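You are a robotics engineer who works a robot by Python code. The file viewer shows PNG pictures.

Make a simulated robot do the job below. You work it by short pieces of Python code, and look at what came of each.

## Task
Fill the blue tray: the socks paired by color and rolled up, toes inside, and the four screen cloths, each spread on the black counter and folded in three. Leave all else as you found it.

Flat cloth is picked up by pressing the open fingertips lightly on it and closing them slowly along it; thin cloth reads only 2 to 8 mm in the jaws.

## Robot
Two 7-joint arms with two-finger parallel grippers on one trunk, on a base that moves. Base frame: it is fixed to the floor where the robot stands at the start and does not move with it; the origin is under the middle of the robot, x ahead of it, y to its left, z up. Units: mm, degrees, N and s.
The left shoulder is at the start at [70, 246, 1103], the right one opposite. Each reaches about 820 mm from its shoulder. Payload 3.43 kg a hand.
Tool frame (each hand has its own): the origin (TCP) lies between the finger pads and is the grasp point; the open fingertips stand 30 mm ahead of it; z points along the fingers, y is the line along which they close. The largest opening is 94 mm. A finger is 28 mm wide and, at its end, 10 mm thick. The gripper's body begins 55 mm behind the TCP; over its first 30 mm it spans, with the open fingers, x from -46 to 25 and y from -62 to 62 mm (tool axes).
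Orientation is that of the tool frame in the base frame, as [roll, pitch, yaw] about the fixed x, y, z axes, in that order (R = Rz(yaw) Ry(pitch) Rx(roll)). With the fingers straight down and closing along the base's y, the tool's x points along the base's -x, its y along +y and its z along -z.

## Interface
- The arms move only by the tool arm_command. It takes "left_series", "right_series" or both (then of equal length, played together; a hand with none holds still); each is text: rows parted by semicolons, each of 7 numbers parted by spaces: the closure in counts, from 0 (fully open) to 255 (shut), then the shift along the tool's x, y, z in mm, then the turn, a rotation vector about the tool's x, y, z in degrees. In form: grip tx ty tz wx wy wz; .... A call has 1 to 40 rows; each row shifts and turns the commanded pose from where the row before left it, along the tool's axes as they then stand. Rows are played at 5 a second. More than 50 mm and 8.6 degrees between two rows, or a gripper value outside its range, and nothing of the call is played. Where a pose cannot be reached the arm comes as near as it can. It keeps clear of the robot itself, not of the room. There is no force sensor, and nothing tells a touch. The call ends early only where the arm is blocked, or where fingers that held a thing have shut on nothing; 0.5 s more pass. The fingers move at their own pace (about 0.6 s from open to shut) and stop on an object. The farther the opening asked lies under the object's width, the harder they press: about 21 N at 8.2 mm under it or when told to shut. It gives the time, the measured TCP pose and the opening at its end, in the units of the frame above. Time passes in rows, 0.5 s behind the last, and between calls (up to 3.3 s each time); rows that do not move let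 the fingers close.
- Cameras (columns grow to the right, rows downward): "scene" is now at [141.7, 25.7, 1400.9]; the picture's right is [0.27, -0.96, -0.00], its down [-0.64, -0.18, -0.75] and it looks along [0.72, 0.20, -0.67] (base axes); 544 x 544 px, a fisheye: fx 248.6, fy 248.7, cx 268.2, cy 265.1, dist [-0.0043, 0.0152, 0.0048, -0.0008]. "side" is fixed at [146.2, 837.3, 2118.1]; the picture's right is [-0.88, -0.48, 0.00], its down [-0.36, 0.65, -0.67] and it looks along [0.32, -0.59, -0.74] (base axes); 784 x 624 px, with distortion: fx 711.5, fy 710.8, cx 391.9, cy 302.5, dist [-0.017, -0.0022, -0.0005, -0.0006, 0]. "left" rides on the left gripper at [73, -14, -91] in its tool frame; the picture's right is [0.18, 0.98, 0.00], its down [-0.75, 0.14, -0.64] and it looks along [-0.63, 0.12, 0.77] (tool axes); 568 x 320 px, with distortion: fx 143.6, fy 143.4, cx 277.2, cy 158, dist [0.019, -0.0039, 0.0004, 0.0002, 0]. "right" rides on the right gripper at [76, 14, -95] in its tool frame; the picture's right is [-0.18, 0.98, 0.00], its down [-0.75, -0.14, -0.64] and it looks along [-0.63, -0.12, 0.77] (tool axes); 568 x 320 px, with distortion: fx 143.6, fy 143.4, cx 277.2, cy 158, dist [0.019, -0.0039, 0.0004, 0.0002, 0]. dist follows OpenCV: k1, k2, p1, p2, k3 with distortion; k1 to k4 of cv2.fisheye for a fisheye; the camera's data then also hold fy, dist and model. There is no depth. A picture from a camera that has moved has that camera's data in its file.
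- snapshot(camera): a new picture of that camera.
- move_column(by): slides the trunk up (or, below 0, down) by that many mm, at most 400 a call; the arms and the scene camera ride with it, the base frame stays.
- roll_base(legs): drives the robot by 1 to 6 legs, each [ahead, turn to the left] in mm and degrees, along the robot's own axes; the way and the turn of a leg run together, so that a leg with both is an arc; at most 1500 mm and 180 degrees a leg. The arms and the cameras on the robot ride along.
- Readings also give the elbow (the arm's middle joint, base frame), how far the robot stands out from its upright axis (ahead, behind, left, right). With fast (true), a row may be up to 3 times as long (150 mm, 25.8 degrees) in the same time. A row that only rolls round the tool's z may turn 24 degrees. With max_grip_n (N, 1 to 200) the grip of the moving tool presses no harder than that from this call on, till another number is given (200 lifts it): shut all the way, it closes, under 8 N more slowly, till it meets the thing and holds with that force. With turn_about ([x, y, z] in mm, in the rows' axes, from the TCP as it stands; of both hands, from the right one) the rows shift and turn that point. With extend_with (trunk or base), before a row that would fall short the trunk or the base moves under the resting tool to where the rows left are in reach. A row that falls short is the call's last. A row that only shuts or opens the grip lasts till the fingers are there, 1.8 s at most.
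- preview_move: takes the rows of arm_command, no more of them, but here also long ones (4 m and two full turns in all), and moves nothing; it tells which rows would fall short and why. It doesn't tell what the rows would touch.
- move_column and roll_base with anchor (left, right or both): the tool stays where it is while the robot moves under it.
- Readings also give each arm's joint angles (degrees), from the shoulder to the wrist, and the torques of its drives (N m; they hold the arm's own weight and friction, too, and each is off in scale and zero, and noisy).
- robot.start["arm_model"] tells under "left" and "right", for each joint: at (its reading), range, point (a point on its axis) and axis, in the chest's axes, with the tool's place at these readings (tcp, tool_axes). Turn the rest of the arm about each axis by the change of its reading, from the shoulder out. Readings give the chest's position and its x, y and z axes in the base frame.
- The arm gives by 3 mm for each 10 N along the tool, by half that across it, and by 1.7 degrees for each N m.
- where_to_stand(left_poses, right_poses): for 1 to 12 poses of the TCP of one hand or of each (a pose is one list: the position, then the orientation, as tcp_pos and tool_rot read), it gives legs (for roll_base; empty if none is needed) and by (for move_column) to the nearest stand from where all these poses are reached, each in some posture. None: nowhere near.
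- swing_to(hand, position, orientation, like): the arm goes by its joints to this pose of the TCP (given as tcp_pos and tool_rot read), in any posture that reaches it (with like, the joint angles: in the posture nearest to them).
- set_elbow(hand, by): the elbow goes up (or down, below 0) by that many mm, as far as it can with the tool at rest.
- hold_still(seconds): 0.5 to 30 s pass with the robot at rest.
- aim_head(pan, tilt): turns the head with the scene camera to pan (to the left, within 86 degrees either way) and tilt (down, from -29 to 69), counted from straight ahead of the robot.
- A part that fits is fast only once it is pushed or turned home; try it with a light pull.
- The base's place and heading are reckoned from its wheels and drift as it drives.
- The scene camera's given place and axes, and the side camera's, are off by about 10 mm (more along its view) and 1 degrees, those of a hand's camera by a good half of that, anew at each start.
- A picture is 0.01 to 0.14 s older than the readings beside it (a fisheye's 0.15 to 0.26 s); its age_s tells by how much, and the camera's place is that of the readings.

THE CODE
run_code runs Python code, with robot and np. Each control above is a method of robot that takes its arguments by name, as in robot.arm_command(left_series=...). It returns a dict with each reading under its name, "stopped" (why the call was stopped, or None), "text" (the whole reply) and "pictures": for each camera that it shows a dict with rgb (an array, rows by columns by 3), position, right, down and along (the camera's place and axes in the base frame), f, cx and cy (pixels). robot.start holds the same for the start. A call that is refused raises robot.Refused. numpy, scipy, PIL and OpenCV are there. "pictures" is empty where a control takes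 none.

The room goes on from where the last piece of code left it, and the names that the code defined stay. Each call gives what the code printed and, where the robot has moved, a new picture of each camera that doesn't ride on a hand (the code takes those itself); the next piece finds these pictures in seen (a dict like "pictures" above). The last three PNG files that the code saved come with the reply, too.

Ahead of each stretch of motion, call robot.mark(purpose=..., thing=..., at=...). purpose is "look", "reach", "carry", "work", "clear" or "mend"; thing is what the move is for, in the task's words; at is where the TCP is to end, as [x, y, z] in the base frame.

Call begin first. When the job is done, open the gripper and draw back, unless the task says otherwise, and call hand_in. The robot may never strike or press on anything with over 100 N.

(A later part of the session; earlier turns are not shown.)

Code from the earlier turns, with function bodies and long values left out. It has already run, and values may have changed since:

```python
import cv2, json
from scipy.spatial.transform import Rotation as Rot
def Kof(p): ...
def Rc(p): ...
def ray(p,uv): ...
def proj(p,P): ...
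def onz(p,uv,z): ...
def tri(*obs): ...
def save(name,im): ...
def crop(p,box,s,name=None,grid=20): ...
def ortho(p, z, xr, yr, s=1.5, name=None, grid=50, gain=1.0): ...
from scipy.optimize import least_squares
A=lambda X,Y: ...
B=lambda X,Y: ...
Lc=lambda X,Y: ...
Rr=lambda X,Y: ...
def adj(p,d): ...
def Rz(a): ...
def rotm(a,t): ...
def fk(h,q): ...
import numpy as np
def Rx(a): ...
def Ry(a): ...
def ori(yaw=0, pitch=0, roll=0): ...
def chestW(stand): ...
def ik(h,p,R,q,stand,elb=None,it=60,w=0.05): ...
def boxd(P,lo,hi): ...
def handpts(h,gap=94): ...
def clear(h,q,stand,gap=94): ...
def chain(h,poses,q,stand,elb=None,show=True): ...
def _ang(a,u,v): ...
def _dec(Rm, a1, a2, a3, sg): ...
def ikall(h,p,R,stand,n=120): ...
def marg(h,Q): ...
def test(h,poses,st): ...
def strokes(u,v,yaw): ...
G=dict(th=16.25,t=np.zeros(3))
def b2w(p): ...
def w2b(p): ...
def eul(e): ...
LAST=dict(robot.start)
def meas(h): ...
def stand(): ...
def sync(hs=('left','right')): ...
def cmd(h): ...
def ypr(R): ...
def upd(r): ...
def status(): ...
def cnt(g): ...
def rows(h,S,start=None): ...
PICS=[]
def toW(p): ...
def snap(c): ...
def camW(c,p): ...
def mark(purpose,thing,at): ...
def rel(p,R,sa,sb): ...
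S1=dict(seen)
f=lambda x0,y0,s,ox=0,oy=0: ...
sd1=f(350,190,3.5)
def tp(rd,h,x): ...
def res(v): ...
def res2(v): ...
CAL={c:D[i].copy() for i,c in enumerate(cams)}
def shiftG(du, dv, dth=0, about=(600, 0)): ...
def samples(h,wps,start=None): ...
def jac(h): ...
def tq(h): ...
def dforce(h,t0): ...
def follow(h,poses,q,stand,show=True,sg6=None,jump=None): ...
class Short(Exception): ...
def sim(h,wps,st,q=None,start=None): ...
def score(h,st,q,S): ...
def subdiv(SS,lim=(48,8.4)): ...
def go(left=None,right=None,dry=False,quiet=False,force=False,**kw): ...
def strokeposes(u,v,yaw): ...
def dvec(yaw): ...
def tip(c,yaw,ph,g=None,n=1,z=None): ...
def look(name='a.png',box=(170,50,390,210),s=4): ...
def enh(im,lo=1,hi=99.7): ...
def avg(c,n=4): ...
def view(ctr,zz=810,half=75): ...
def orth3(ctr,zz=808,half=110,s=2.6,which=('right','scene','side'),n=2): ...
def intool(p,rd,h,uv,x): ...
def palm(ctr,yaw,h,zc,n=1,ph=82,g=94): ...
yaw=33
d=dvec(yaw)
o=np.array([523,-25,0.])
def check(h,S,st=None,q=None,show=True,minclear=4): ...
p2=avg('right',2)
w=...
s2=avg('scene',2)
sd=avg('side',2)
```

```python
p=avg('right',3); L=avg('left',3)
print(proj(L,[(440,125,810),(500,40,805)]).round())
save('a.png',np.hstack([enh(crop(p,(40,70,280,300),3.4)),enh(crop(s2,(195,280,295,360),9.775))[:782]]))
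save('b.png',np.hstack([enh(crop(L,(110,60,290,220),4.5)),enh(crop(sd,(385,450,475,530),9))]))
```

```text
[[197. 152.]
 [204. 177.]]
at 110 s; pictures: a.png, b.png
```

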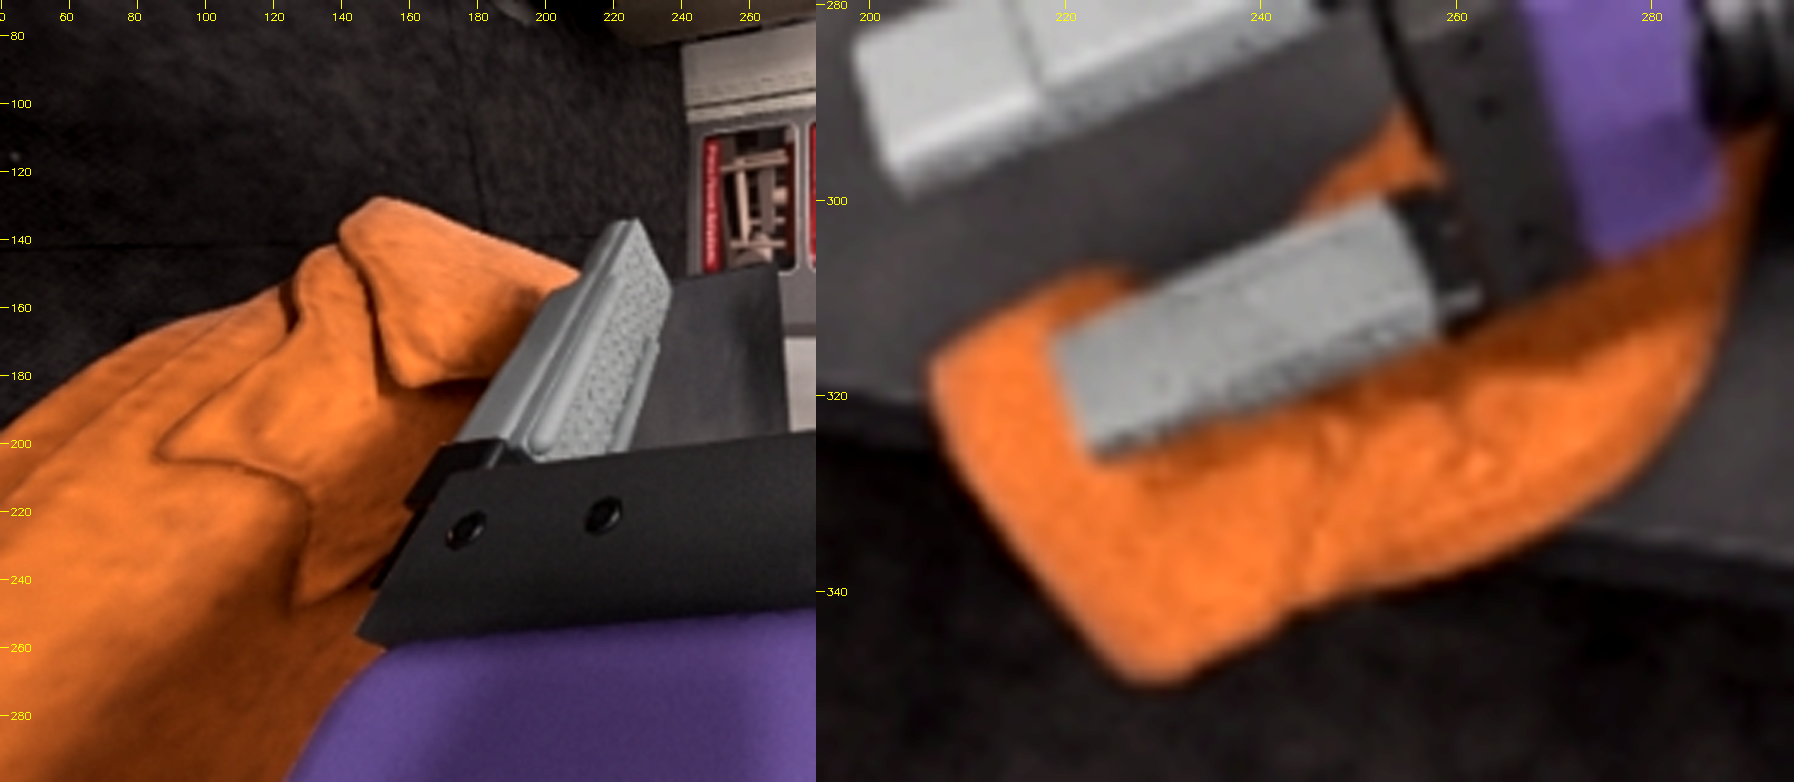

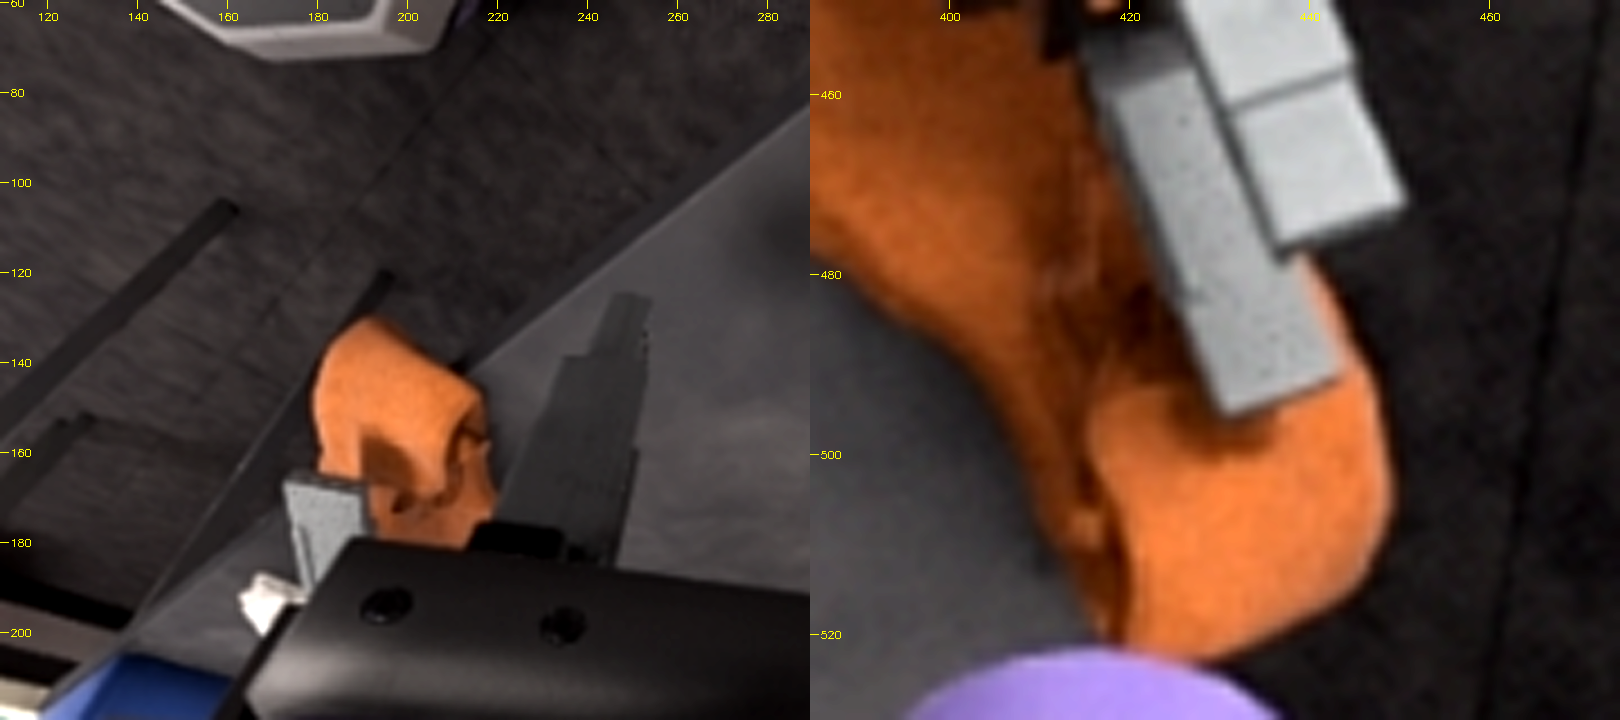

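```python
def fkW(h,q,st=None):
    st=st or stand(); c,Rcw=chestW(st); t,T,Ps,As=fk(h,q); return Rcw@t+c,Rcw@T,Ps@Rcw.T+c
ql=np.array(LAST['left_joint angles']); p_,R_,_=fkW('left',ql); print('fk err',(p_-meas('left')[0]).round(1),np.degrees(Rot.from_matrix(R_.T@meas('left')[1]).magnitude()).round(2))
def spindle(tcp,pitch=2,q5=160,q7=168,st=None,x0=(70,0,110,95)):
    def r(x):
        p,R,_=fkW('left',np.r_[x,q5,0,q7],st); return np.r_[p-tcp,300*(R[2,2]-np.sin(np.radians(pitch)))]
    s=least_squares(r,x0); q=np.r_[s.x,q5,0,q7]; p,R,Ps=fkW('left',q,st)
    return q,p,R,Ps[3],s.cost
for tcp in[(375,-292,905),(365,-292,895),(375,-292,930),(375,25,905),(375,-100,905)]:
    q,p,R,e,cst=spindle(np.array(tcp,float)); print(tcp,q.round(1),'yaw',np.degrees(np.arctan2(R[1,2],R[0,2])).round(1),'x',R[:,0].round(2),'elb',e.round(),round(cst,2))
# size of hand camera box and chest from side view
sdw=camW('side',S1['side']); rd=PICS[2][3]
for uv in[sd1(590,937),sd1(570,975),sd1(528,943),sd1(565,908)]:
    G0=dict(th=16.25,t=np.zeros(3)); T=eul(rd['left_tool_rot']); pb=adj(S1['side'],CAL['side'])
    o_=T.T@(pb['position']-np.array(rd['left_tcp_pos'])); dd=ray(pb,uv)[0]@T
    print([(o_+dd*((z-o_[2])/dd[2])).round() for z in(-95,-120)])
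print(onz(sdw,[(597,465),(699,482),(738,367),(651,339)],1050).round(), onz(sdw,[(597,465),(699,482),(738,367),(651,339)],1080).round())
```

```text
fk err [-0.4 -0.3 -0.1] 0.1
(375, -292, 905) [ 72.5  -0.7  87.5 103.7 160.    0.  168. ] yaw -94.2 x [-0.97  0.06 -0.25] elb [385. 233. 896.] 0.0
(365, -292, 895) [ 70.7  -0.7  86.8 104.3 160.    0.  168. ] yaw -94.9 x [-0.97  0.08 -0.22] elb [382. 233. 887.] 0.0
(375, -292, 930) [ 77.   -1.   88.5 104.3 160.    0.  168. ] yaw -94.9 x [-0.94  0.07 -0.33] elb [391. 233. 918.] 0.0
(375, 25, 905) [ 36.9  72.1 117.2 152.8 160.    0.  168. ] yaw -66.1 x [-0.91 -0.41 -0.07] elb [139. 494. 901.] 0.0
(375, -100, 905) [ 68.8  40.6  90.1 135.8 160.    0.  168. ] yaw -84.6 x [-0.98 -0.1  -0.19] elb [298. 420. 897.] 0.0
[array([ 83., -40., -95.]), array([  92.,  -28., -120.])]
[array([ 94., -19., -95.]), array([ 102.,   -7., -120.])]
[array([ 69., -13., -95.]), array([  78.,   -1., -120.])]
[array([ 64., -40., -95.]), array([  73.,  -28., -120.])]
[[ 171.  107. 1050.]
 [   4.  102. 1050.]
 [ -81. -159. 1050.]
 [  78. -192. 1050.]] [[ 176.  125. 1080.]
 [  14.  120. 1080.]
 [ -69. -133. 1080.]
 [  86. -165. 1080.]]
at 110 s; pictures: none, as the robot has not moved
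```

```python
def spheres(h,q,st=None,gap=94):
    st=st or stand(); t,T,Ps=fkW(h,q,st); S=[];r=[]
    for a,b,ra,rb in((Ps[1],Ps[3],55,60),(Ps[3],Ps[5],50,45),(Ps[5],t-135*T[:,2],58,45)):
        for s in np.linspace(0,1,9): S.append(a+(b-a)*s); r.append(ra+(rb-ra)*s)
    sg=1 if h=='right' else -1
    loc=[((84,sg*18,-105),24),((55,sg*10,-135),14)]+[((x,y,z),22) for x in(-26,5) for y in(-32,0,32) for z in(-76,-105)]
    loc+=[((x,k*(gap/2+7),z),8) for x in(-7,7) for k in(-1,1) for z in(23,10,-5,-20,-35,-50,-65)]
    for p,rr in loc: S.append(t+T@np.array(p,float)); r.append(rr)
    return np.array(S),np.array(r)
def armdist(ql,qr,st=None,gl=94,gr=94):
    A_,ra=spheres('left',ql,st,gl); B_,rb=spheres('right',qr,st,gr)
    D=np.linalg.norm(A_[:,None]-B_[None],axis=2)-ra[:,None]-rb[None]; return round(D.min())
def chestdist(h,q,st=None,gap=94):
    st=st or stand(); S,r=spheres(h,q,st,gap); c,Rcw=chestW(st); S=(S[9:]-c)@Rcw
    return round((boxd(S,(-60,-165,-150),(132,165,88))-r[9:]).min())
def jpath(h,qa,qb,qo=None,n=16,gap=44,st=None):
    st=st or stand(); out=[]
    for s in np.linspace(0,1,n):
        q=qa+(qb-qa)*s; p,R,Ps=fkW(h,q,st)
        ad=None if qo is None else (armdist(q,qo,st,gap,40) if h=='left' else armdist(qo,q,st,40,gap))
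        out.append((p.round(),clear(h,q,st,gap)[:2],chestdist(h,q,st,gap),ad))
    return out
qs,ps,Rs_,e,_=spindle(np.array([378,-292,905.]),q5=160,q7=92); print(qs.round(1),Rs_.round(2))
yaw=32; d=dvec(yaw); c=np.array([485,-102,0.])+74*d
wp=[(3,meas('right')[0]+(10,-30,25),ori(32,0,62),80),tip(c-40*d,yaw,15,45,7,z=865),tip(c,yaw,0,38,4,z=822)]
qr=check('right',subdiv({'right':samples('right',wp)})['right'])
for x in jpath('left',ql,qs,qr): print(x)
car=wp+[tip(c,yaw,0,0,3,z=803),tip((520,-185),42,0,0,5,z=880),tip((480,-255),70,0,0,6,z=950),tip((410,-292),88,0,0,6,z=975),tip((378,-292),86,0,0,3,z=950)]
qr2=check('right',samples('right',car)); print(armdist(qs,qr2,None,44,8))
for x in jpath('left',qs,np.r_[qs[:4],-160,0,-168],None,12,6): print(x)
```

```text
[ 72.5  -0.7  87.6 103.4 160.    0.   92. ] [[ 0.01  1.   -0.07]
 [-0.04 -0.07 -1.  ]
 [-1.    0.01  0.03]]
right rows 14 bad [] clear (('shelf', 68), 8) margin 7.0 J1 maxdq 8.0 qend [160.  29.  22. 124. -25. -64.  37.] elb [ 332. -377. 1217.]
(array([452., 323., 914.]), ('shelf', 138), 250, 383)
(array([470., 279., 902.]), ('shelf', 129), 247, 350)
(array([482., 232., 893.]), ('shelf', 125), 243, 314)
(array([489., 183., 886.]), ('top', 121), 238, 268)
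(array([491., 133., 883.]), ('top', 109), 233, 216)
(array([489.,  83., 883.]), ('top', 93), 227, 163)
(array([483.,  35., 886.]), ('top', 76), 220, 113)
(array([474., -11., 892.]), ('top', 62), 214, 68)
(array([464., -54., 898.]), ('top', 51), 196, 35)
(array([454., -95., 905.]), ('top', 42), 178, 7)
(array([ 442., -133.,  912.]), ('top', 36), 160, 3)
(array([ 431., -168.,  916.]), ('top', 35), 146, 2)
(array([ 419., -202.,  919.]), ('top', 28), 140, -5)
(array([ 407., -234.,  918.]), ('top', 26), 123, -13)
(array([ 393., -264.,  913.]), ('top', 37), 105, -24)
(array([ 378., -292.,  905.]), ('top', 57), 88, -6)
right rows 37 bad [33, 34, 35, 36] clear (('shelf', 54), 23) margin 2.0 J6 maxdq 9.0 qend [ 148.   85.   76.  132.   18. -162.   53.] elb [ 281. -544. 1024.]
Traceback (most recent call last):
  File "code63", line 12, in armdist
    A_,ra=spheres('left',ql,st,gl); B_,rb=spheres('right',qr,st,gr)
                                          ~~~~~~~^^^^^^^^^^^^^^^^^^
  File "code63", line 3, in spheres
    st=st or stand(); t,T,Ps=fkW(h,q,st); S=[];r=[]
                             ~~~^^^^^^^^
  File "code62", line 3, in fkW
    st=st or stand(); c,Rcw=chestW(st); t,T,Ps,As=fk(h,q); return Rcw@t+c,Rcw@T,Ps@Rcw.T+c
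                                                  ~~^^^^^
  File "code5", line 26, in fk
    Ri=rotm(m['A'][i],np.radians(q[i]-m['q0'][i])); ti=m['P'][i]-Ri@m['P'][i]
                                 ~^^^
TypeError: 'NoneType' object is not subscriptable
at 110 s; pictures: none, as the robot has not moved
```

```python
wait=wp+[tip(c,yaw,0,0,3,z=803),tip((525,-178),40,5,0,4,z=870),tip((510,-235),65,15,0,5,z=935),tip((490,-280),84,22,0,4,z=965)]
qr1=check('right',subdiv({'right':samples('right',wait)})['right'])
print([(x[0].tolist(),x[3]) for x in jpath('left',ql,qs,qr1)][7:])
for ph in(20,30,40):
    ho=wait+[tip((430,-290),86,ph,0,4,z=985),tip((385,-292),86,ph,0,3,z=975),tip((385,-292),86,ph,0,2,z=945)]
    qr2=check('right',subdiv({'right':samples('right',ho)})['right'])
    if qr2 is not None: print(ph,armdist(qs,qr2,None,44,8),chestdist('right',qr2))
print([(x[1],x[2]) for x in jpath('left',qs,np.r_[qs[:4],-160,0,-168],None,16,6)])
```

```text
right rows 30 bad [] clear (('shelf', -18), 29) margin 7.0 J1 maxdq 8.0 qend [ 160.   62.   39.  107.   13. -142.   19.] elb [ 313. -497. 1119.]
[([474.0, -11.0, 892.0], None), ([464.0, -54.0, 898.0], None), ([454.0, -95.0, 905.0], None), ([442.0, -133.0, 912.0], None), ([431.0, -168.0, 916.0], None), ([419.0, -202.0, 919.0], None), ([407.0, -234.0, 918.0], None), ([393.0, -264.0, 913.0], None), ([378.0, -292.0, 905.0], None)]
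right rows 39 bad [34, 35, 36, 37, 38] clear (('shelf', -18), 29) margin 1.0 J1 maxdq 8.0 qend [ 169.   72.   42.  118.   28. -159.   42.] elb [ 286. -526. 1084.]
right rows 39 bad [34, 35, 36, 37, 38] clear (('shelf', -18), 29) margin 2.0 J6 maxdq 8.0 qend [ 168.   67.   35.  113.   38. -162.   40.] elb [ 293. -514. 1105.]
right rows 39 bad [34, 35, 36, 37, 38] clear (('shelf', -22), 30) margin 1.0 J6 maxdq 9.0 qend [ 168.   58.   26.  109.   46. -163.   34.] elb [ 297. -494. 1137.]
[(('top', 57), 88), (('top', 33), 79), (('top', 44), 88), (('top', 57), 83), (('top', 47), 81), (('top', 57), 88), (('top', 57), 63), (('top', 47), 34), (('top', 57), 42), (('top', 57), 85), (('top', 26), 80), (('top', 27), 84), (('top', 57), 87), (('top', 55), 79), (('top', 57), 88), (('top', 57), 78)]
at 110 s; pictures: none, as the robot has not moved
```

```python
s0=stand(); qr0=np.array(LAST['right_joint angles'])
for hd in(0,-10,-18):
  for zt in(1040,1100):
    st=(s0[0],s0[1],hd,zt)
    for tcp in[(362,-292,890)]:
        qs,ps,Rs_,e,cst=spindle(np.array(tcp,float),q5=160,q7=92,st=st); sy=np.degrees(np.arctan2(Rs_[1,2],Rs_[0,2]))
        sp=jpath('left',qs,np.r_[qs[:4],-160,0,-168],None,24,6,st)
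        print(st[2:],'spindle',qs.round(),'yaw',sy.round(1),'x',Rs_[:,0].round(2),'elb',e.round(),'c',round(cst,1),min(x[1][1] for x in sp),min(x[2] for x in sp))
        ho=wp[1:]+[tip(c,yaw,0,0,3,z=803),tip((525,-178),40,3,0,4,z=865),tip((500,-235),65,8,0,5,z=920),tip((470,-280),84,12,0,4,z=950),tip((420,-290),88,15,0,4,z=965),tip((tcp[0]+4,-292),90,15,0,3,z=958),tip((tcp[0]+4,-292),90,15,0,2,z=930)]
        stp=rel(*cmd('right'),s0,st)
        S=samples('right',[(3,stp[0]+(5,-10,0),ori(20,0,62),80)]+ho,stp); qq=check('right',S,st,qr0)
        if qq is not None: print('    armdist',armdist(qs,qq,st,44,8))
```

```text
(0, 1040) spindle [ 58.  11.  88. 107. 160.   0.  92.] yaw -96.9 x [-0.24 -0.   -0.97] elb [400. 232. 887.] c 0.0 15 51
right rows 39 bad [] clear (('shelf', 33), 26) margin 7.0 J4 maxdq 6.0 qend [ 153.   74.   47.  137.  -11. -124.   12.] elb [ 218. -557. 1120.]
    armdist 26
(0, 1100) spindle [ 44.  11.  90. 103. 160.   0.  92.] yaw -91.6 x [-0.46 -0.02 -0.89] elb [356. 233. 893.] c 0.0 20 55
right rows 39 bad [] clear (('shelf', 33), 26) margin 4.0 J4 maxdq 8.0 qend [ 159.   70.   28.  140.  -27. -107.   -1.] elb [ 217. -552. 1194.]
    armdist 19
(-10, 1040) spindle [ 57.  21.  91. 113. 160.   0.  92.] yaw -101.3 x [-0.25  0.02 -0.97] elb [441. 227. 888.] c 0.0 9 80
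right rows 39 bad [] clear (('shelf', 33), 26) margin 10.0 J1 maxdq 6.0 qend [ 156.   48.   40.  128.  -12. -101.  -15.] elb [ 179. -509. 1222.]
    armdist 25
(-10, 1100) spindle [ 42.  21.  95. 109. 160.   0.  92.] yaw -95.9 x [-0.47  0.02 -0.88] elb [396. 232. 893.] c 0.0 15 83
right rows 39 bad [] clear (('shelf', 33), 26) margin 9.0 J1 maxdq 6.0 qend [157.  37.  28. 131. -19. -81. -29.] elb [ 196. -474. 1311.]
    armdist 18
(-18, 1040) spindle [ 55.  30.  94. 119. 160.   0.  92.] yaw -104.5 x [-0.27  0.03 -0.96] elb [470. 222. 888.] c 0.0 6 96
right rows 39 bad [] clear (('shelf', 33), 26) margin 12.0 J1 maxdq 7.0 qend [156.  29.  38. 120.  -6. -91. -32.] elb [ 156. -450. 1271.]
    armdist 24
(-18, 1100) spindle [ 39.  29.  99. 114. 160.   0.  92.] yaw -98.9 x [-0.49  0.05 -0.87] elb [424. 230. 894.] c 0.0 12 98
right rows 39 bad [] clear (('shelf', 33), 26) margin 10.0 J2 maxdq 7.0 qend [147.  30.  38. 123. -18. -82. -30.] elb [ 187. -465. 1307.]
    armdist 17
at 110 s; pictures: none, as the robot has not moved
```

```python
mark('reach','white socks',tip(c,32,0,z=803)[1])
r=upd(robot.roll_base(legs=[[0,-18.3]])); sync()
r=upd(robot.move_column(by=1090-stand()[3],anchor='both')); sync(); status()
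w=[(3,meas('right')[0]+(8,-20,5),ori(18,0,60),80),tip(c-25*d,28,15,45,7,z=858),tip(c,32,0,38,3,z=835)]
go(right=w,dry=True)
```

```text
t 114.2 stand [  84.   -38.2   -7.9 1087.5]
left [547.6 190.7 913.3] ypr [-68.5  10.1   0.1] gap 44.3 dcmd [0. 0. 0.] q [ 66.  79. 118. 124.  59. 104. 130.] ('shelf', 52, array([ 303.,  462., 1067.]))
right [466.9 -17.5 904.1] ypr [14.9  0.  80.3] gap 94.0 dcmd [0. 0. 0.] q [ 97.  29.  57. 104.  33. -50. -22.] ('top', 53, array([ 365., -447., 1105.]))
right step [21.5  6.8] added 0 right rows 13 bad [] clear (('top', 62), 0) margin 17.0 J2 maxdq 6.0 qend [142.  -6.  26. 106.  -6. -45.  11.] elb [ 320. -276. 1298.]
at 114 s; pictures: scene, side
```

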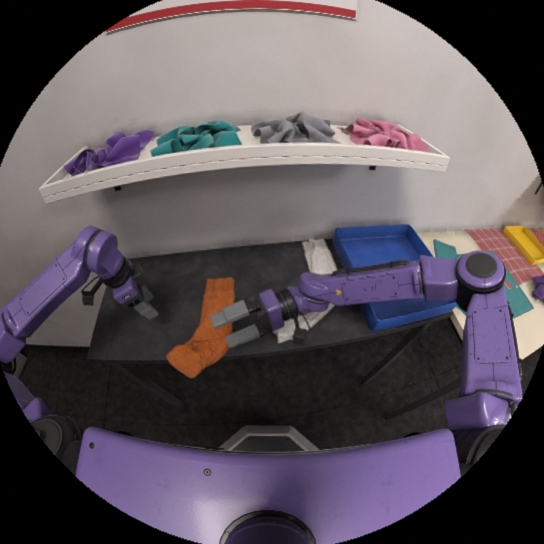

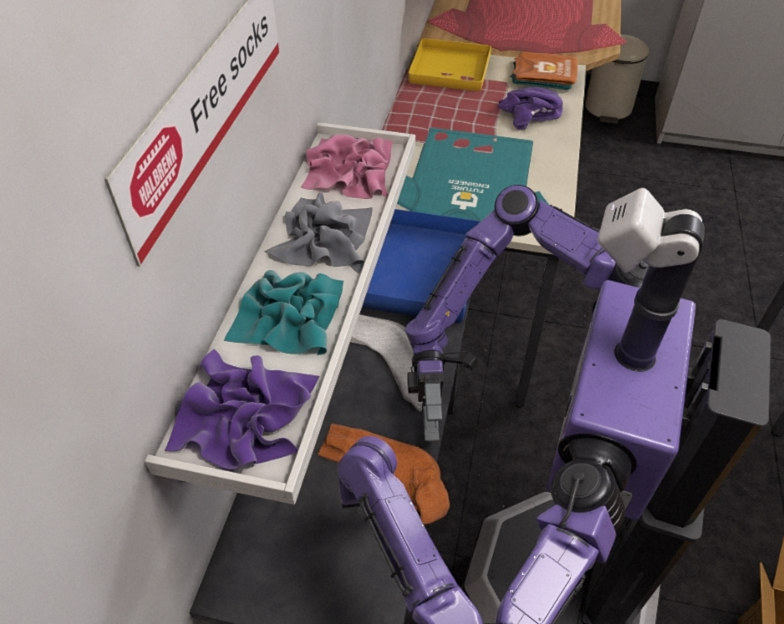

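```python
c=np.array([485,-102,0.])+85*d
w=[(3,meas('right')[0]+(8,-20,5),ori(18,0,60),80),tip(c-25*d,28,15,45,7,z=858),tip(c,32,0,38,3,z=838)]
go(right=w)
P=orth3((560,-200),zz=803,half=130,s=2.2)
```

```text
t 117.5 stand [  84.1  -38.5   -7.9 1087.2]
left [547.7 190.5 914.3] ypr [-68.5  10.1   0.1] gap 44.3 dcmd [ 0.  -0.2  1. ] q [ 66.  79. 118. 124.  59. 104. 130.] ('shelf', 51, array([ 303.,  462., 1067.]))
right [ 529.8 -175.   869.1] ypr [31.9  0.1 -0.2] gap 37.0 dcmd [-0.3 -0.9  1.1] q [143.  -7.  24. 105.  -2. -45.   6.] ('shelf', 88, array([ 316., -271., 1301.]))
at 118 s; pictures: scene, side, a.png
```

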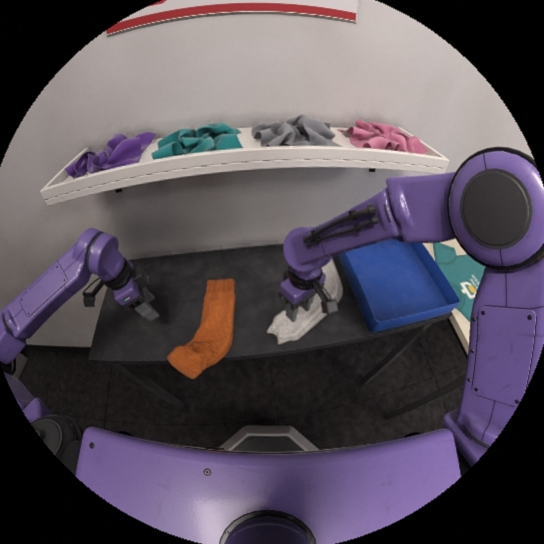

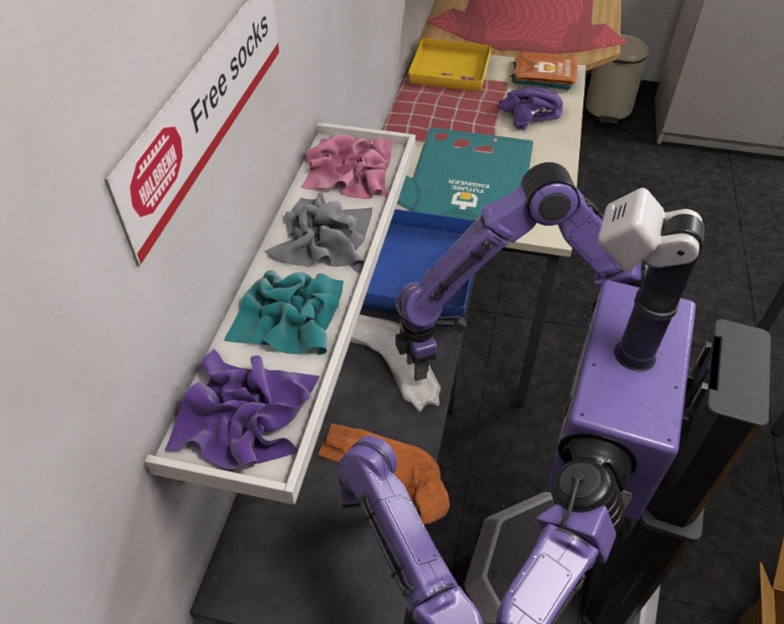

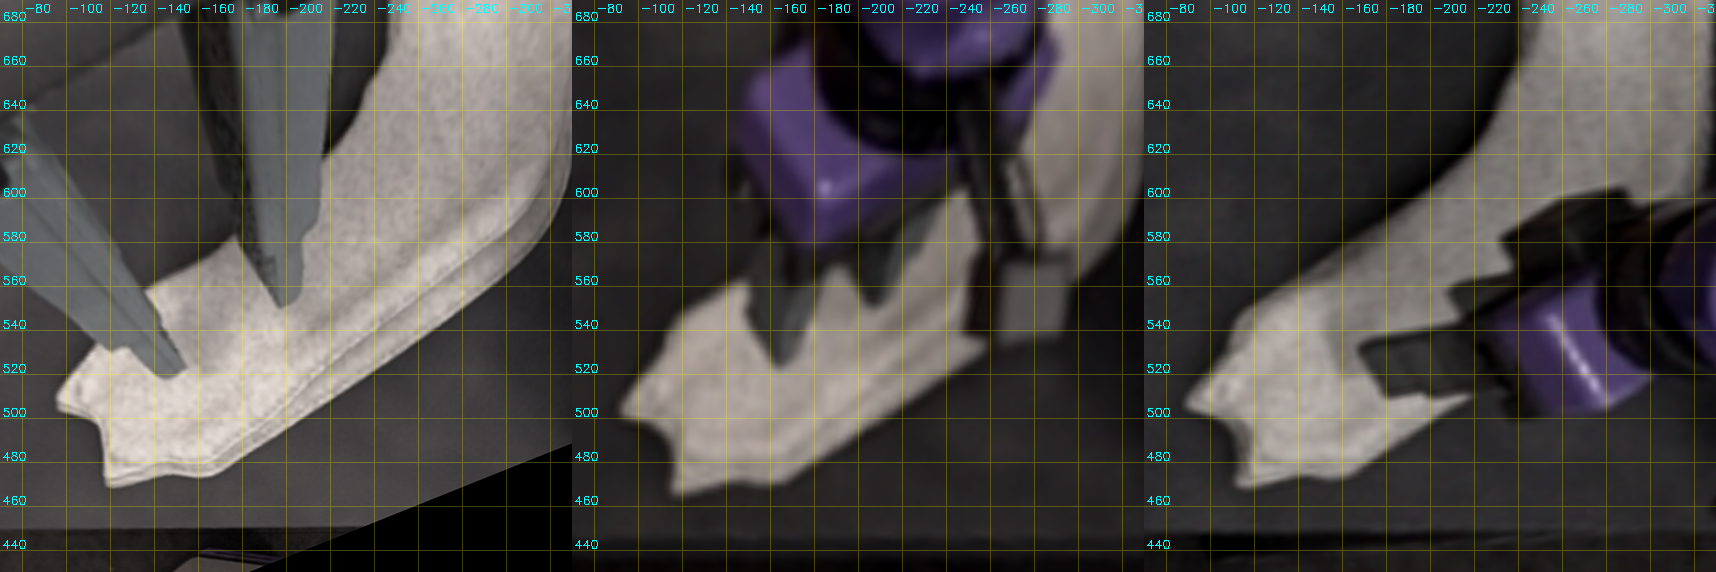

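```python
c=np.array([531,-176,0.])
go(right=[tip(c,32,0,38,4,z=801.2)],quiet=True)
go(right=[tip(c,32,0,0,8,z=802.2),tip(c,32,0,0,2,z=802.6)])
p,i2=look(None,box=(190,50,370,200),s=5); save('a.png',enh(i2))
```

```text
t 125.9 stand [  83.5  -38.    -7.9 1087.2]
left [547.1 190.9 914.5] ypr [-68.5  10.2   0.2] gap 44.3 dcmd [-0.5  0.1  1.2] q [ 66.  79. 118. 124.  59. 104. 130.] ('shelf', 52, array([ 303.,  463., 1067.]))
right [ 531.1 -176.6  834.7] ypr [32.1 -0.1  0. ] gap 7.3 dcmd [ 0.1 -0.6  2.1] q [138.  -9.  22. 104.  -4. -41.   5.] ('top', 90, array([ 334., -266., 1281.]))
at 126 s; pictures: scene, side, a.png
```

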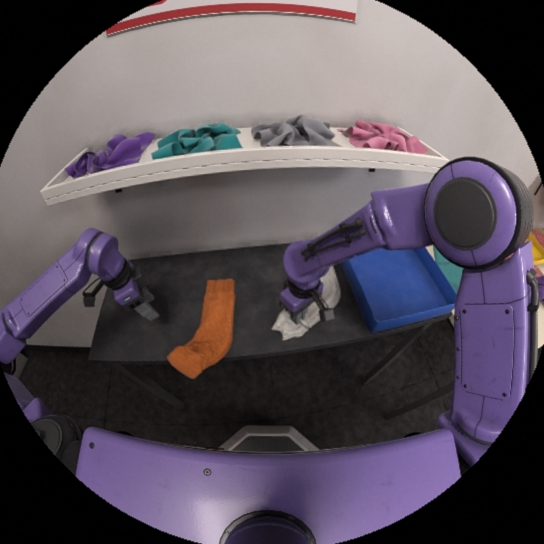

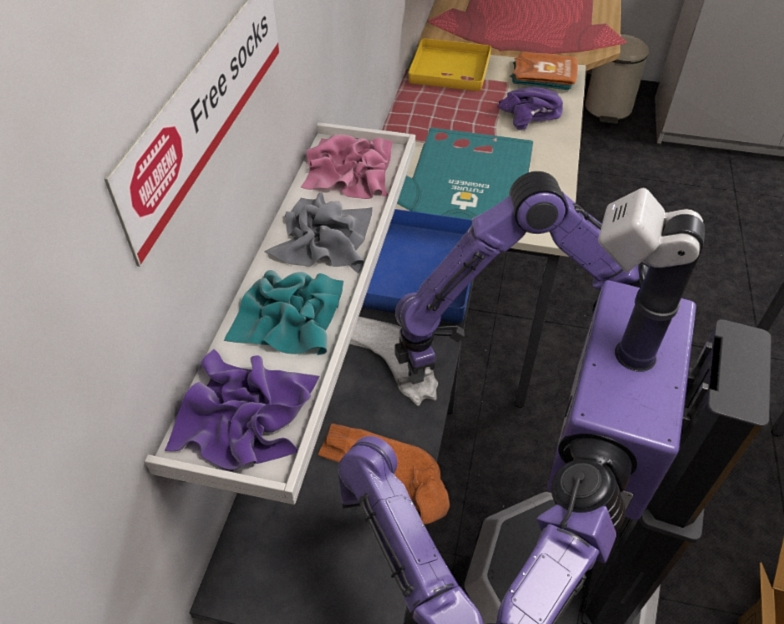

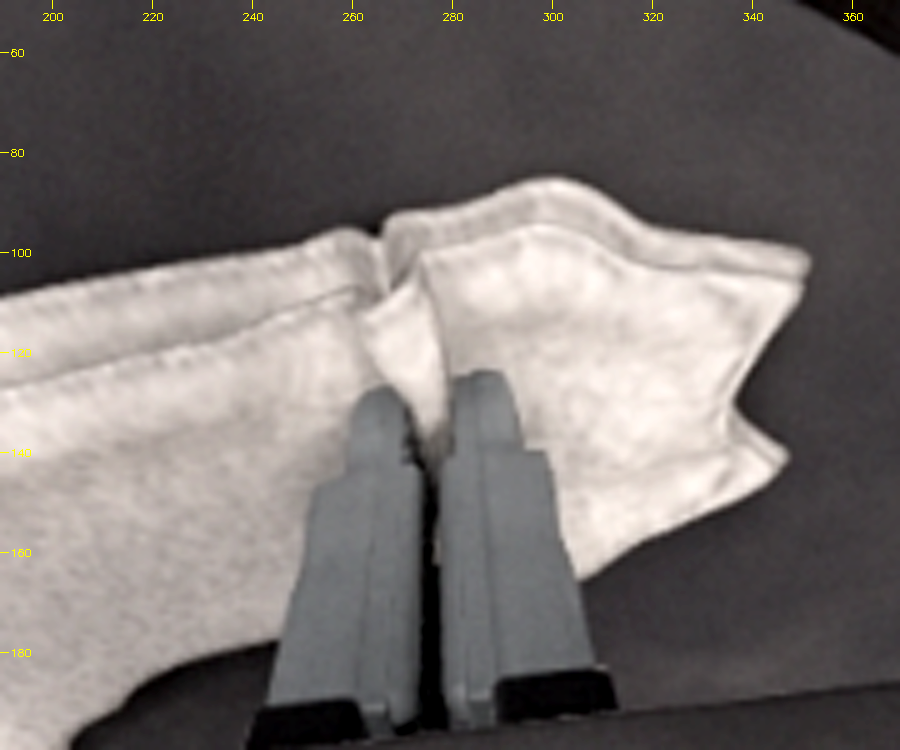

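```python
mark('carry','white socks',tip((475,-285),85,10,z=940)[1])
w=[tip((535,-185),38,2,0,4,z=852),tip((520,-240),62,6,0,5,z=905),tip((478,-283),84,10,0,5,z=940)]
go(right=w)
def tri3(ctr,sz=(70,110,90),zoom=600,cs=('right','scene','side'),name='a.png',n=2):
    ims=[];P={}
    for c_,hf in zip(cs,sz):
        p=avg(c_,n); P[c_]=p; u=np.nan_to_num(proj(p,ctr)[0],nan=200).astype(int); H,Wd=p['rgb'].shape[:2]
        x0=int(np.clip(u[0]-hf,0,Wd-2*hf)); y0=int(np.clip(u[1]-hf,0,H-2*hf))
        ims.append(cv2.resize(enh(crop(p,(x0,y0,x0+2*hf,y0+2*hf),zoom/(2*hf)),.5,99.9),(zoom,zoom))); P[c_+'_f']=f(x0,y0,zoom/(2*hf),zoom*(len(ims)-1))
    save(name,np.hstack(ims)); return P
P=tri3((500,-285,890),(100,70,70))
```

```text
t 129.2 stand [  83.9  -38.3   -7.9 1087.2]
left [547.6 190.6 914.3] ypr [-68.5  10.2   0.1] gap 44.3 dcmd [-0.  -0.1  1. ] q [ 66.  79. 118. 124.  59. 104. 130.] ('shelf', 51, array([ 303.,  462., 1067.]))
right [ 482.5 -284.2  970.4] ypr [83.6 -0.2  9.9] gap 7.0 dcmd [-0.7 -0.7  0.9] q [153.  24.  25. 112.  -9. -78. -35.] ('shelf', 40, array([ 248., -415., 1317.]))
at 130 s; pictures: scene, side, a.png
```

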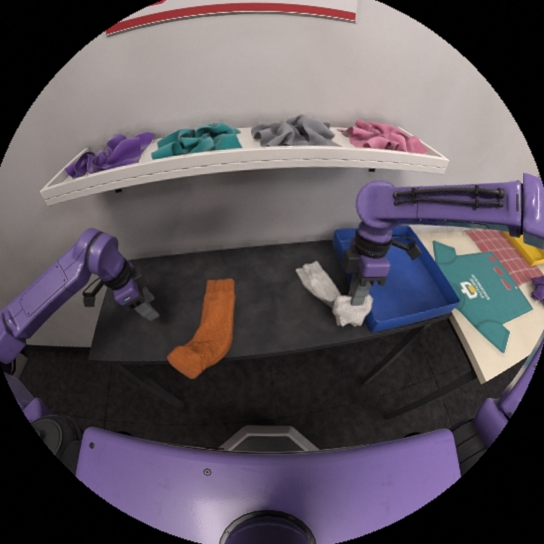

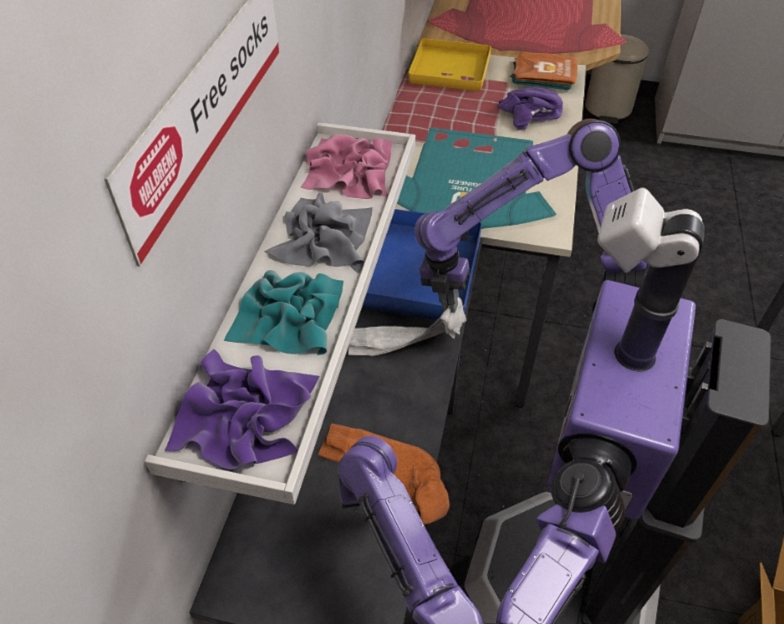

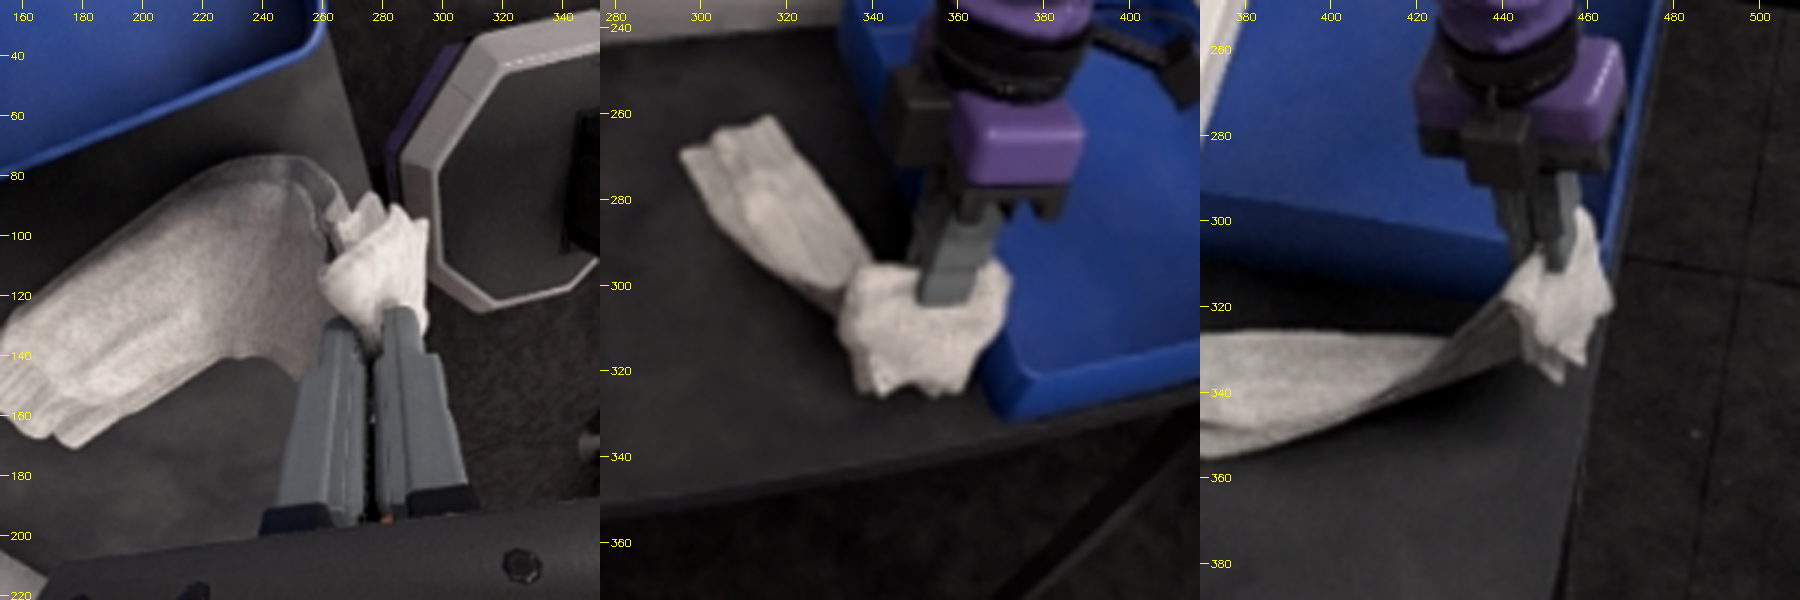

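```python
fs,fd=P['scene_f'],P['side_f']
print('toeL',tri((P['scene'],fs(880,393)),(P['side'],fd(1560,380))))
print('toeR',tri((P['scene'],fs(955,393)),(P['side'],fd(1583,362))))
print('tips',meas('right')[0]+30*meas('right')[1][:,2])
save('a.png',np.hstack([enh(ortho(P[x],803,(430,780),(-400,-100),2,grid=20)) for x in('right','scene','side')]))
qs,ps,Rs_,e,cst=spindle(np.array([364,-270,890.]),q5=160,q7=112); print(qs.round(1),Rs_.round(2),e.round())
ql=np.array(LAST['left_joint angles']); qr=np.array(LAST['right_joint angles'])
for x in jpath('left',ql,qs,qr,12): print(x)
```

```text
toeL (array([ 465.1, -268. ,  855.4]), [0.6, 0.6])
toeR (array([ 462. , -316.6,  827.5]), [10.4, 10.4])
tips [ 477.38126101 -283.76967783  940.84690026]
[ 45.1  23.1  93.2 112.9 160.    0.  112. ] [[-0.71  0.69 -0.1 ]
 [ 0.05 -0.09 -0.99]
 [-0.7  -0.72  0.03]] [395. 254. 892.]
(array([547., 190., 915.]), ('shelf', 51), 247, 383)
(array([537., 133., 895.]), ('shelf', 69), 241, 349)
(array([520.,  77., 883.]), ('shelf', 91), 234, 312)
(array([500.,  23., 879.]), ('top', 91), 225, 274)
(array([478., -28., 880.]), ('top', 71), 214, 224)
(array([458., -73., 885.]), ('top', 51), 202, 176)
(array([ 439., -114.,  893.]), ('top', 37), 188, 132)
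(array([ 424., -151.,  900.]), ('top', 33), 172, 95)
(array([ 410., -185.,  905.]), ('top', 47), 156, 69)
(array([ 397., -215.,  905.]), ('top', 45), 140, 57)
(array([ 382., -244.,  900.]), ('top', 41), 126, 64)
(array([ 364., -270.,  890.]), ('top', 49), 113, 80)
at 130 s; pictures: a.png
```

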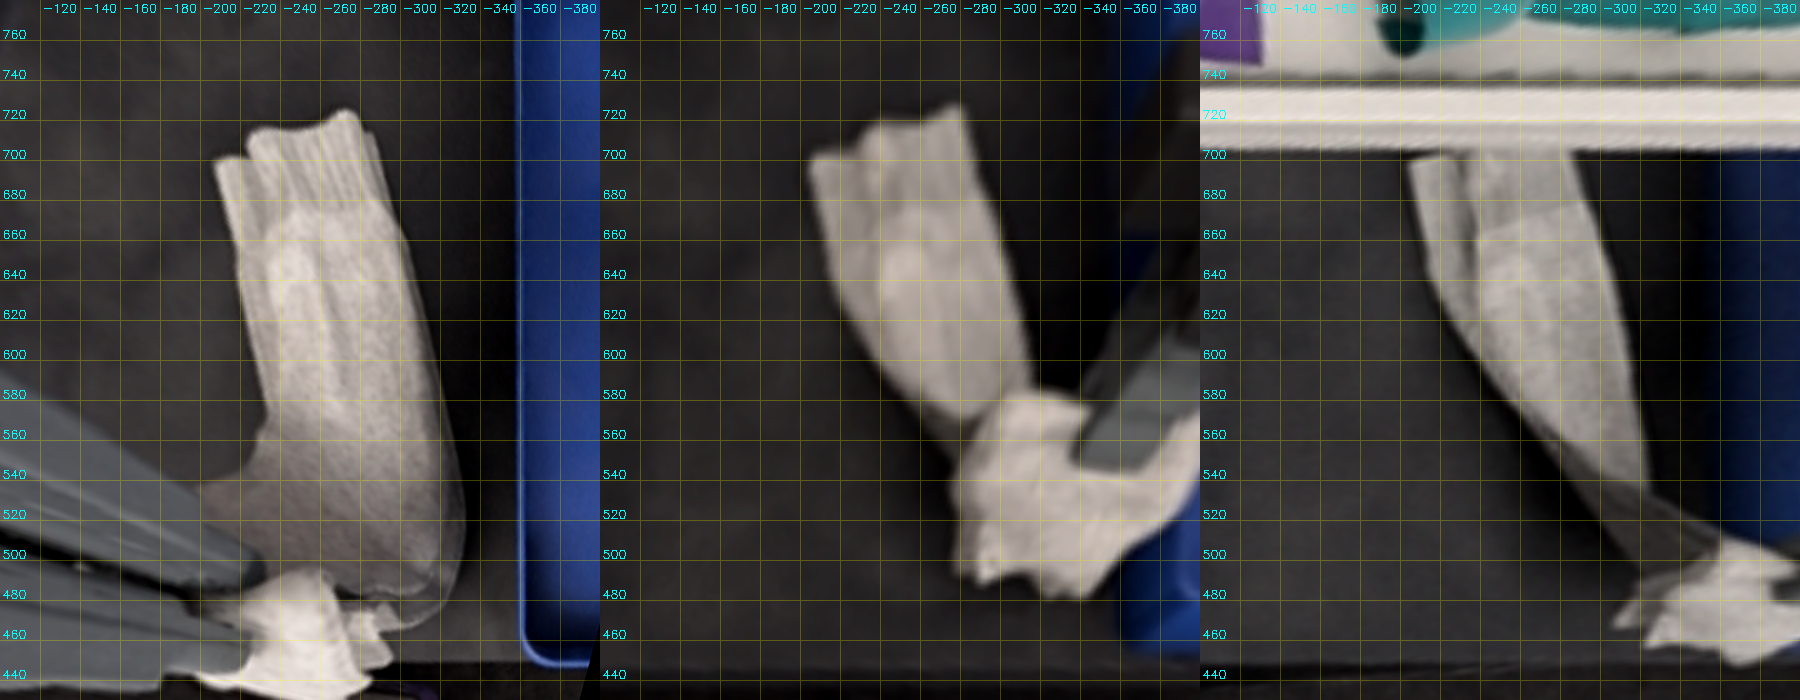

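```python
qs,ps,Rs_,e,cst=spindle(np.array([364,-276,888.]),q5=160,q7=80); print(qs.round(1),Rs_.round(2),e.round())
dd=[]
for s in np.linspace(0,1,24):
    q=ql+(qs-ql)*s; S,r_=spheres('left',q,None,44)
    dd.append((round((boxd(S,(390,-20,750),(700,175,828))-r_).min()),round((boxd(S,(450,-335,800),(560,-235,945))-r_).min()),clear('left',q,stand(),44)[1],armdist(q,qr,None,44,8)))
print(np.array(dd).min(0))
def swing(h,q,quiet=False):
    p,R,_=fkW(h,q); Rb=Rz(G['th'])@R
    r=upd(robot.swing_to(hand=h,position=[round(float(x),2) for x in w2b(p)],orientation=[round(float(x),3) for x in Rot.from_matrix(Rb).as_euler('xyz',degrees=True)],like=[round(float(x),2) for x in q]))
    sync((h,)); ex=[l for l in r['text'].split('\n') if l and not l.startswith(('time','left_','right_','trunk travel','robot x','stands out','chest','head pan'))]
    if not quiet: print(ex); status()
    return r
if np.array(dd).min()>10:
    mark('reach','white socks',ps)
    swing('left',qs)
    P=tri3((420,-280,890),(100,70,70),cs=('left','scene','side'))
```

```text
[ 44.9  21.9  93.2 111.7 160.    0.   80. ] [[-0.24  0.96 -0.1 ]
 [-0.01 -0.1  -0.99]
 [-0.97 -0.24  0.03]] [395. 248. 890.]
[-13  14  16  53]
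at 130 s; pictures: none, as the robot has not moved
```

```python
w=[(4,(490,130,965),ori(-72,20),44)]
qm=check('left',samples('left',w))
def swingclear(h,qa,qb,boxes=(),qo=None,gap=44,n=24):
    dd=[]
    for s in np.linspace(0,1,n):
        q=qa+(qb-qa)*s; S,r_=spheres(h,q,None,gap)
        ad=999 if qo is None else (armdist(q,qo,None,gap,30) if h=='left' else armdist(qo,q,None,30,gap))
        dd.append([round((boxd(S,*b)-r_).min()) for b in boxes]+[clear(h,q,stand(),gap)[1],ad,chestdist(h,q,None,gap)])
    return np.array(dd).min(0)
bx=[((390,-20,750),(700,175,828)),((450,-335,800),(560,-235,945))]
m=swingclear('left',qm,qs,bx,qr); print(m)
if m.min()>8:
    mark('reach','white socks',ps)
    go(left=w,quiet=True); m=swingclear('left',np.array(LAST['left_joint angles']),qs,bx,qr); print(m)
    if m.min()>5:
        swing('left',qs)
        P=tri3((420,-280,890),(100,70,70),cs=('left','scene','side'))
```

```text
left rows 4 bad [] clear (('shelf', 56), 0) margin 7.0 J4 maxdq 6.0 qend [ 67.  82. 126. 137.  71.  97. 141.] elb [ 291.  468. 1078.]
[ 10  19  44  36 114]
[  9  20  44  37 114]
[]
t 133.9 stand [  84.   -38.3   -7.9 1090.4]
left [ 364.5 -276.   887.7] ypr [-96.2  91.9 -13.9] gap 44.3 dcmd [0. 0. 0.] q [ 44.  22.  93. 111. 144.   0.  96.] ('top', 49, array([393., 249., 892.]))
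right [ 482.4 -283.8  970.3] ypr [83.6 -0.2 10. ] gap 7.0 dcmd [-0.7 -0.3  0.8] q [153.  23.  25. 112. -10. -77. -36.] ('shelf', 40, array([ 250., -414., 1320.]))
at 134 s; pictures: scene, side, a.png
```

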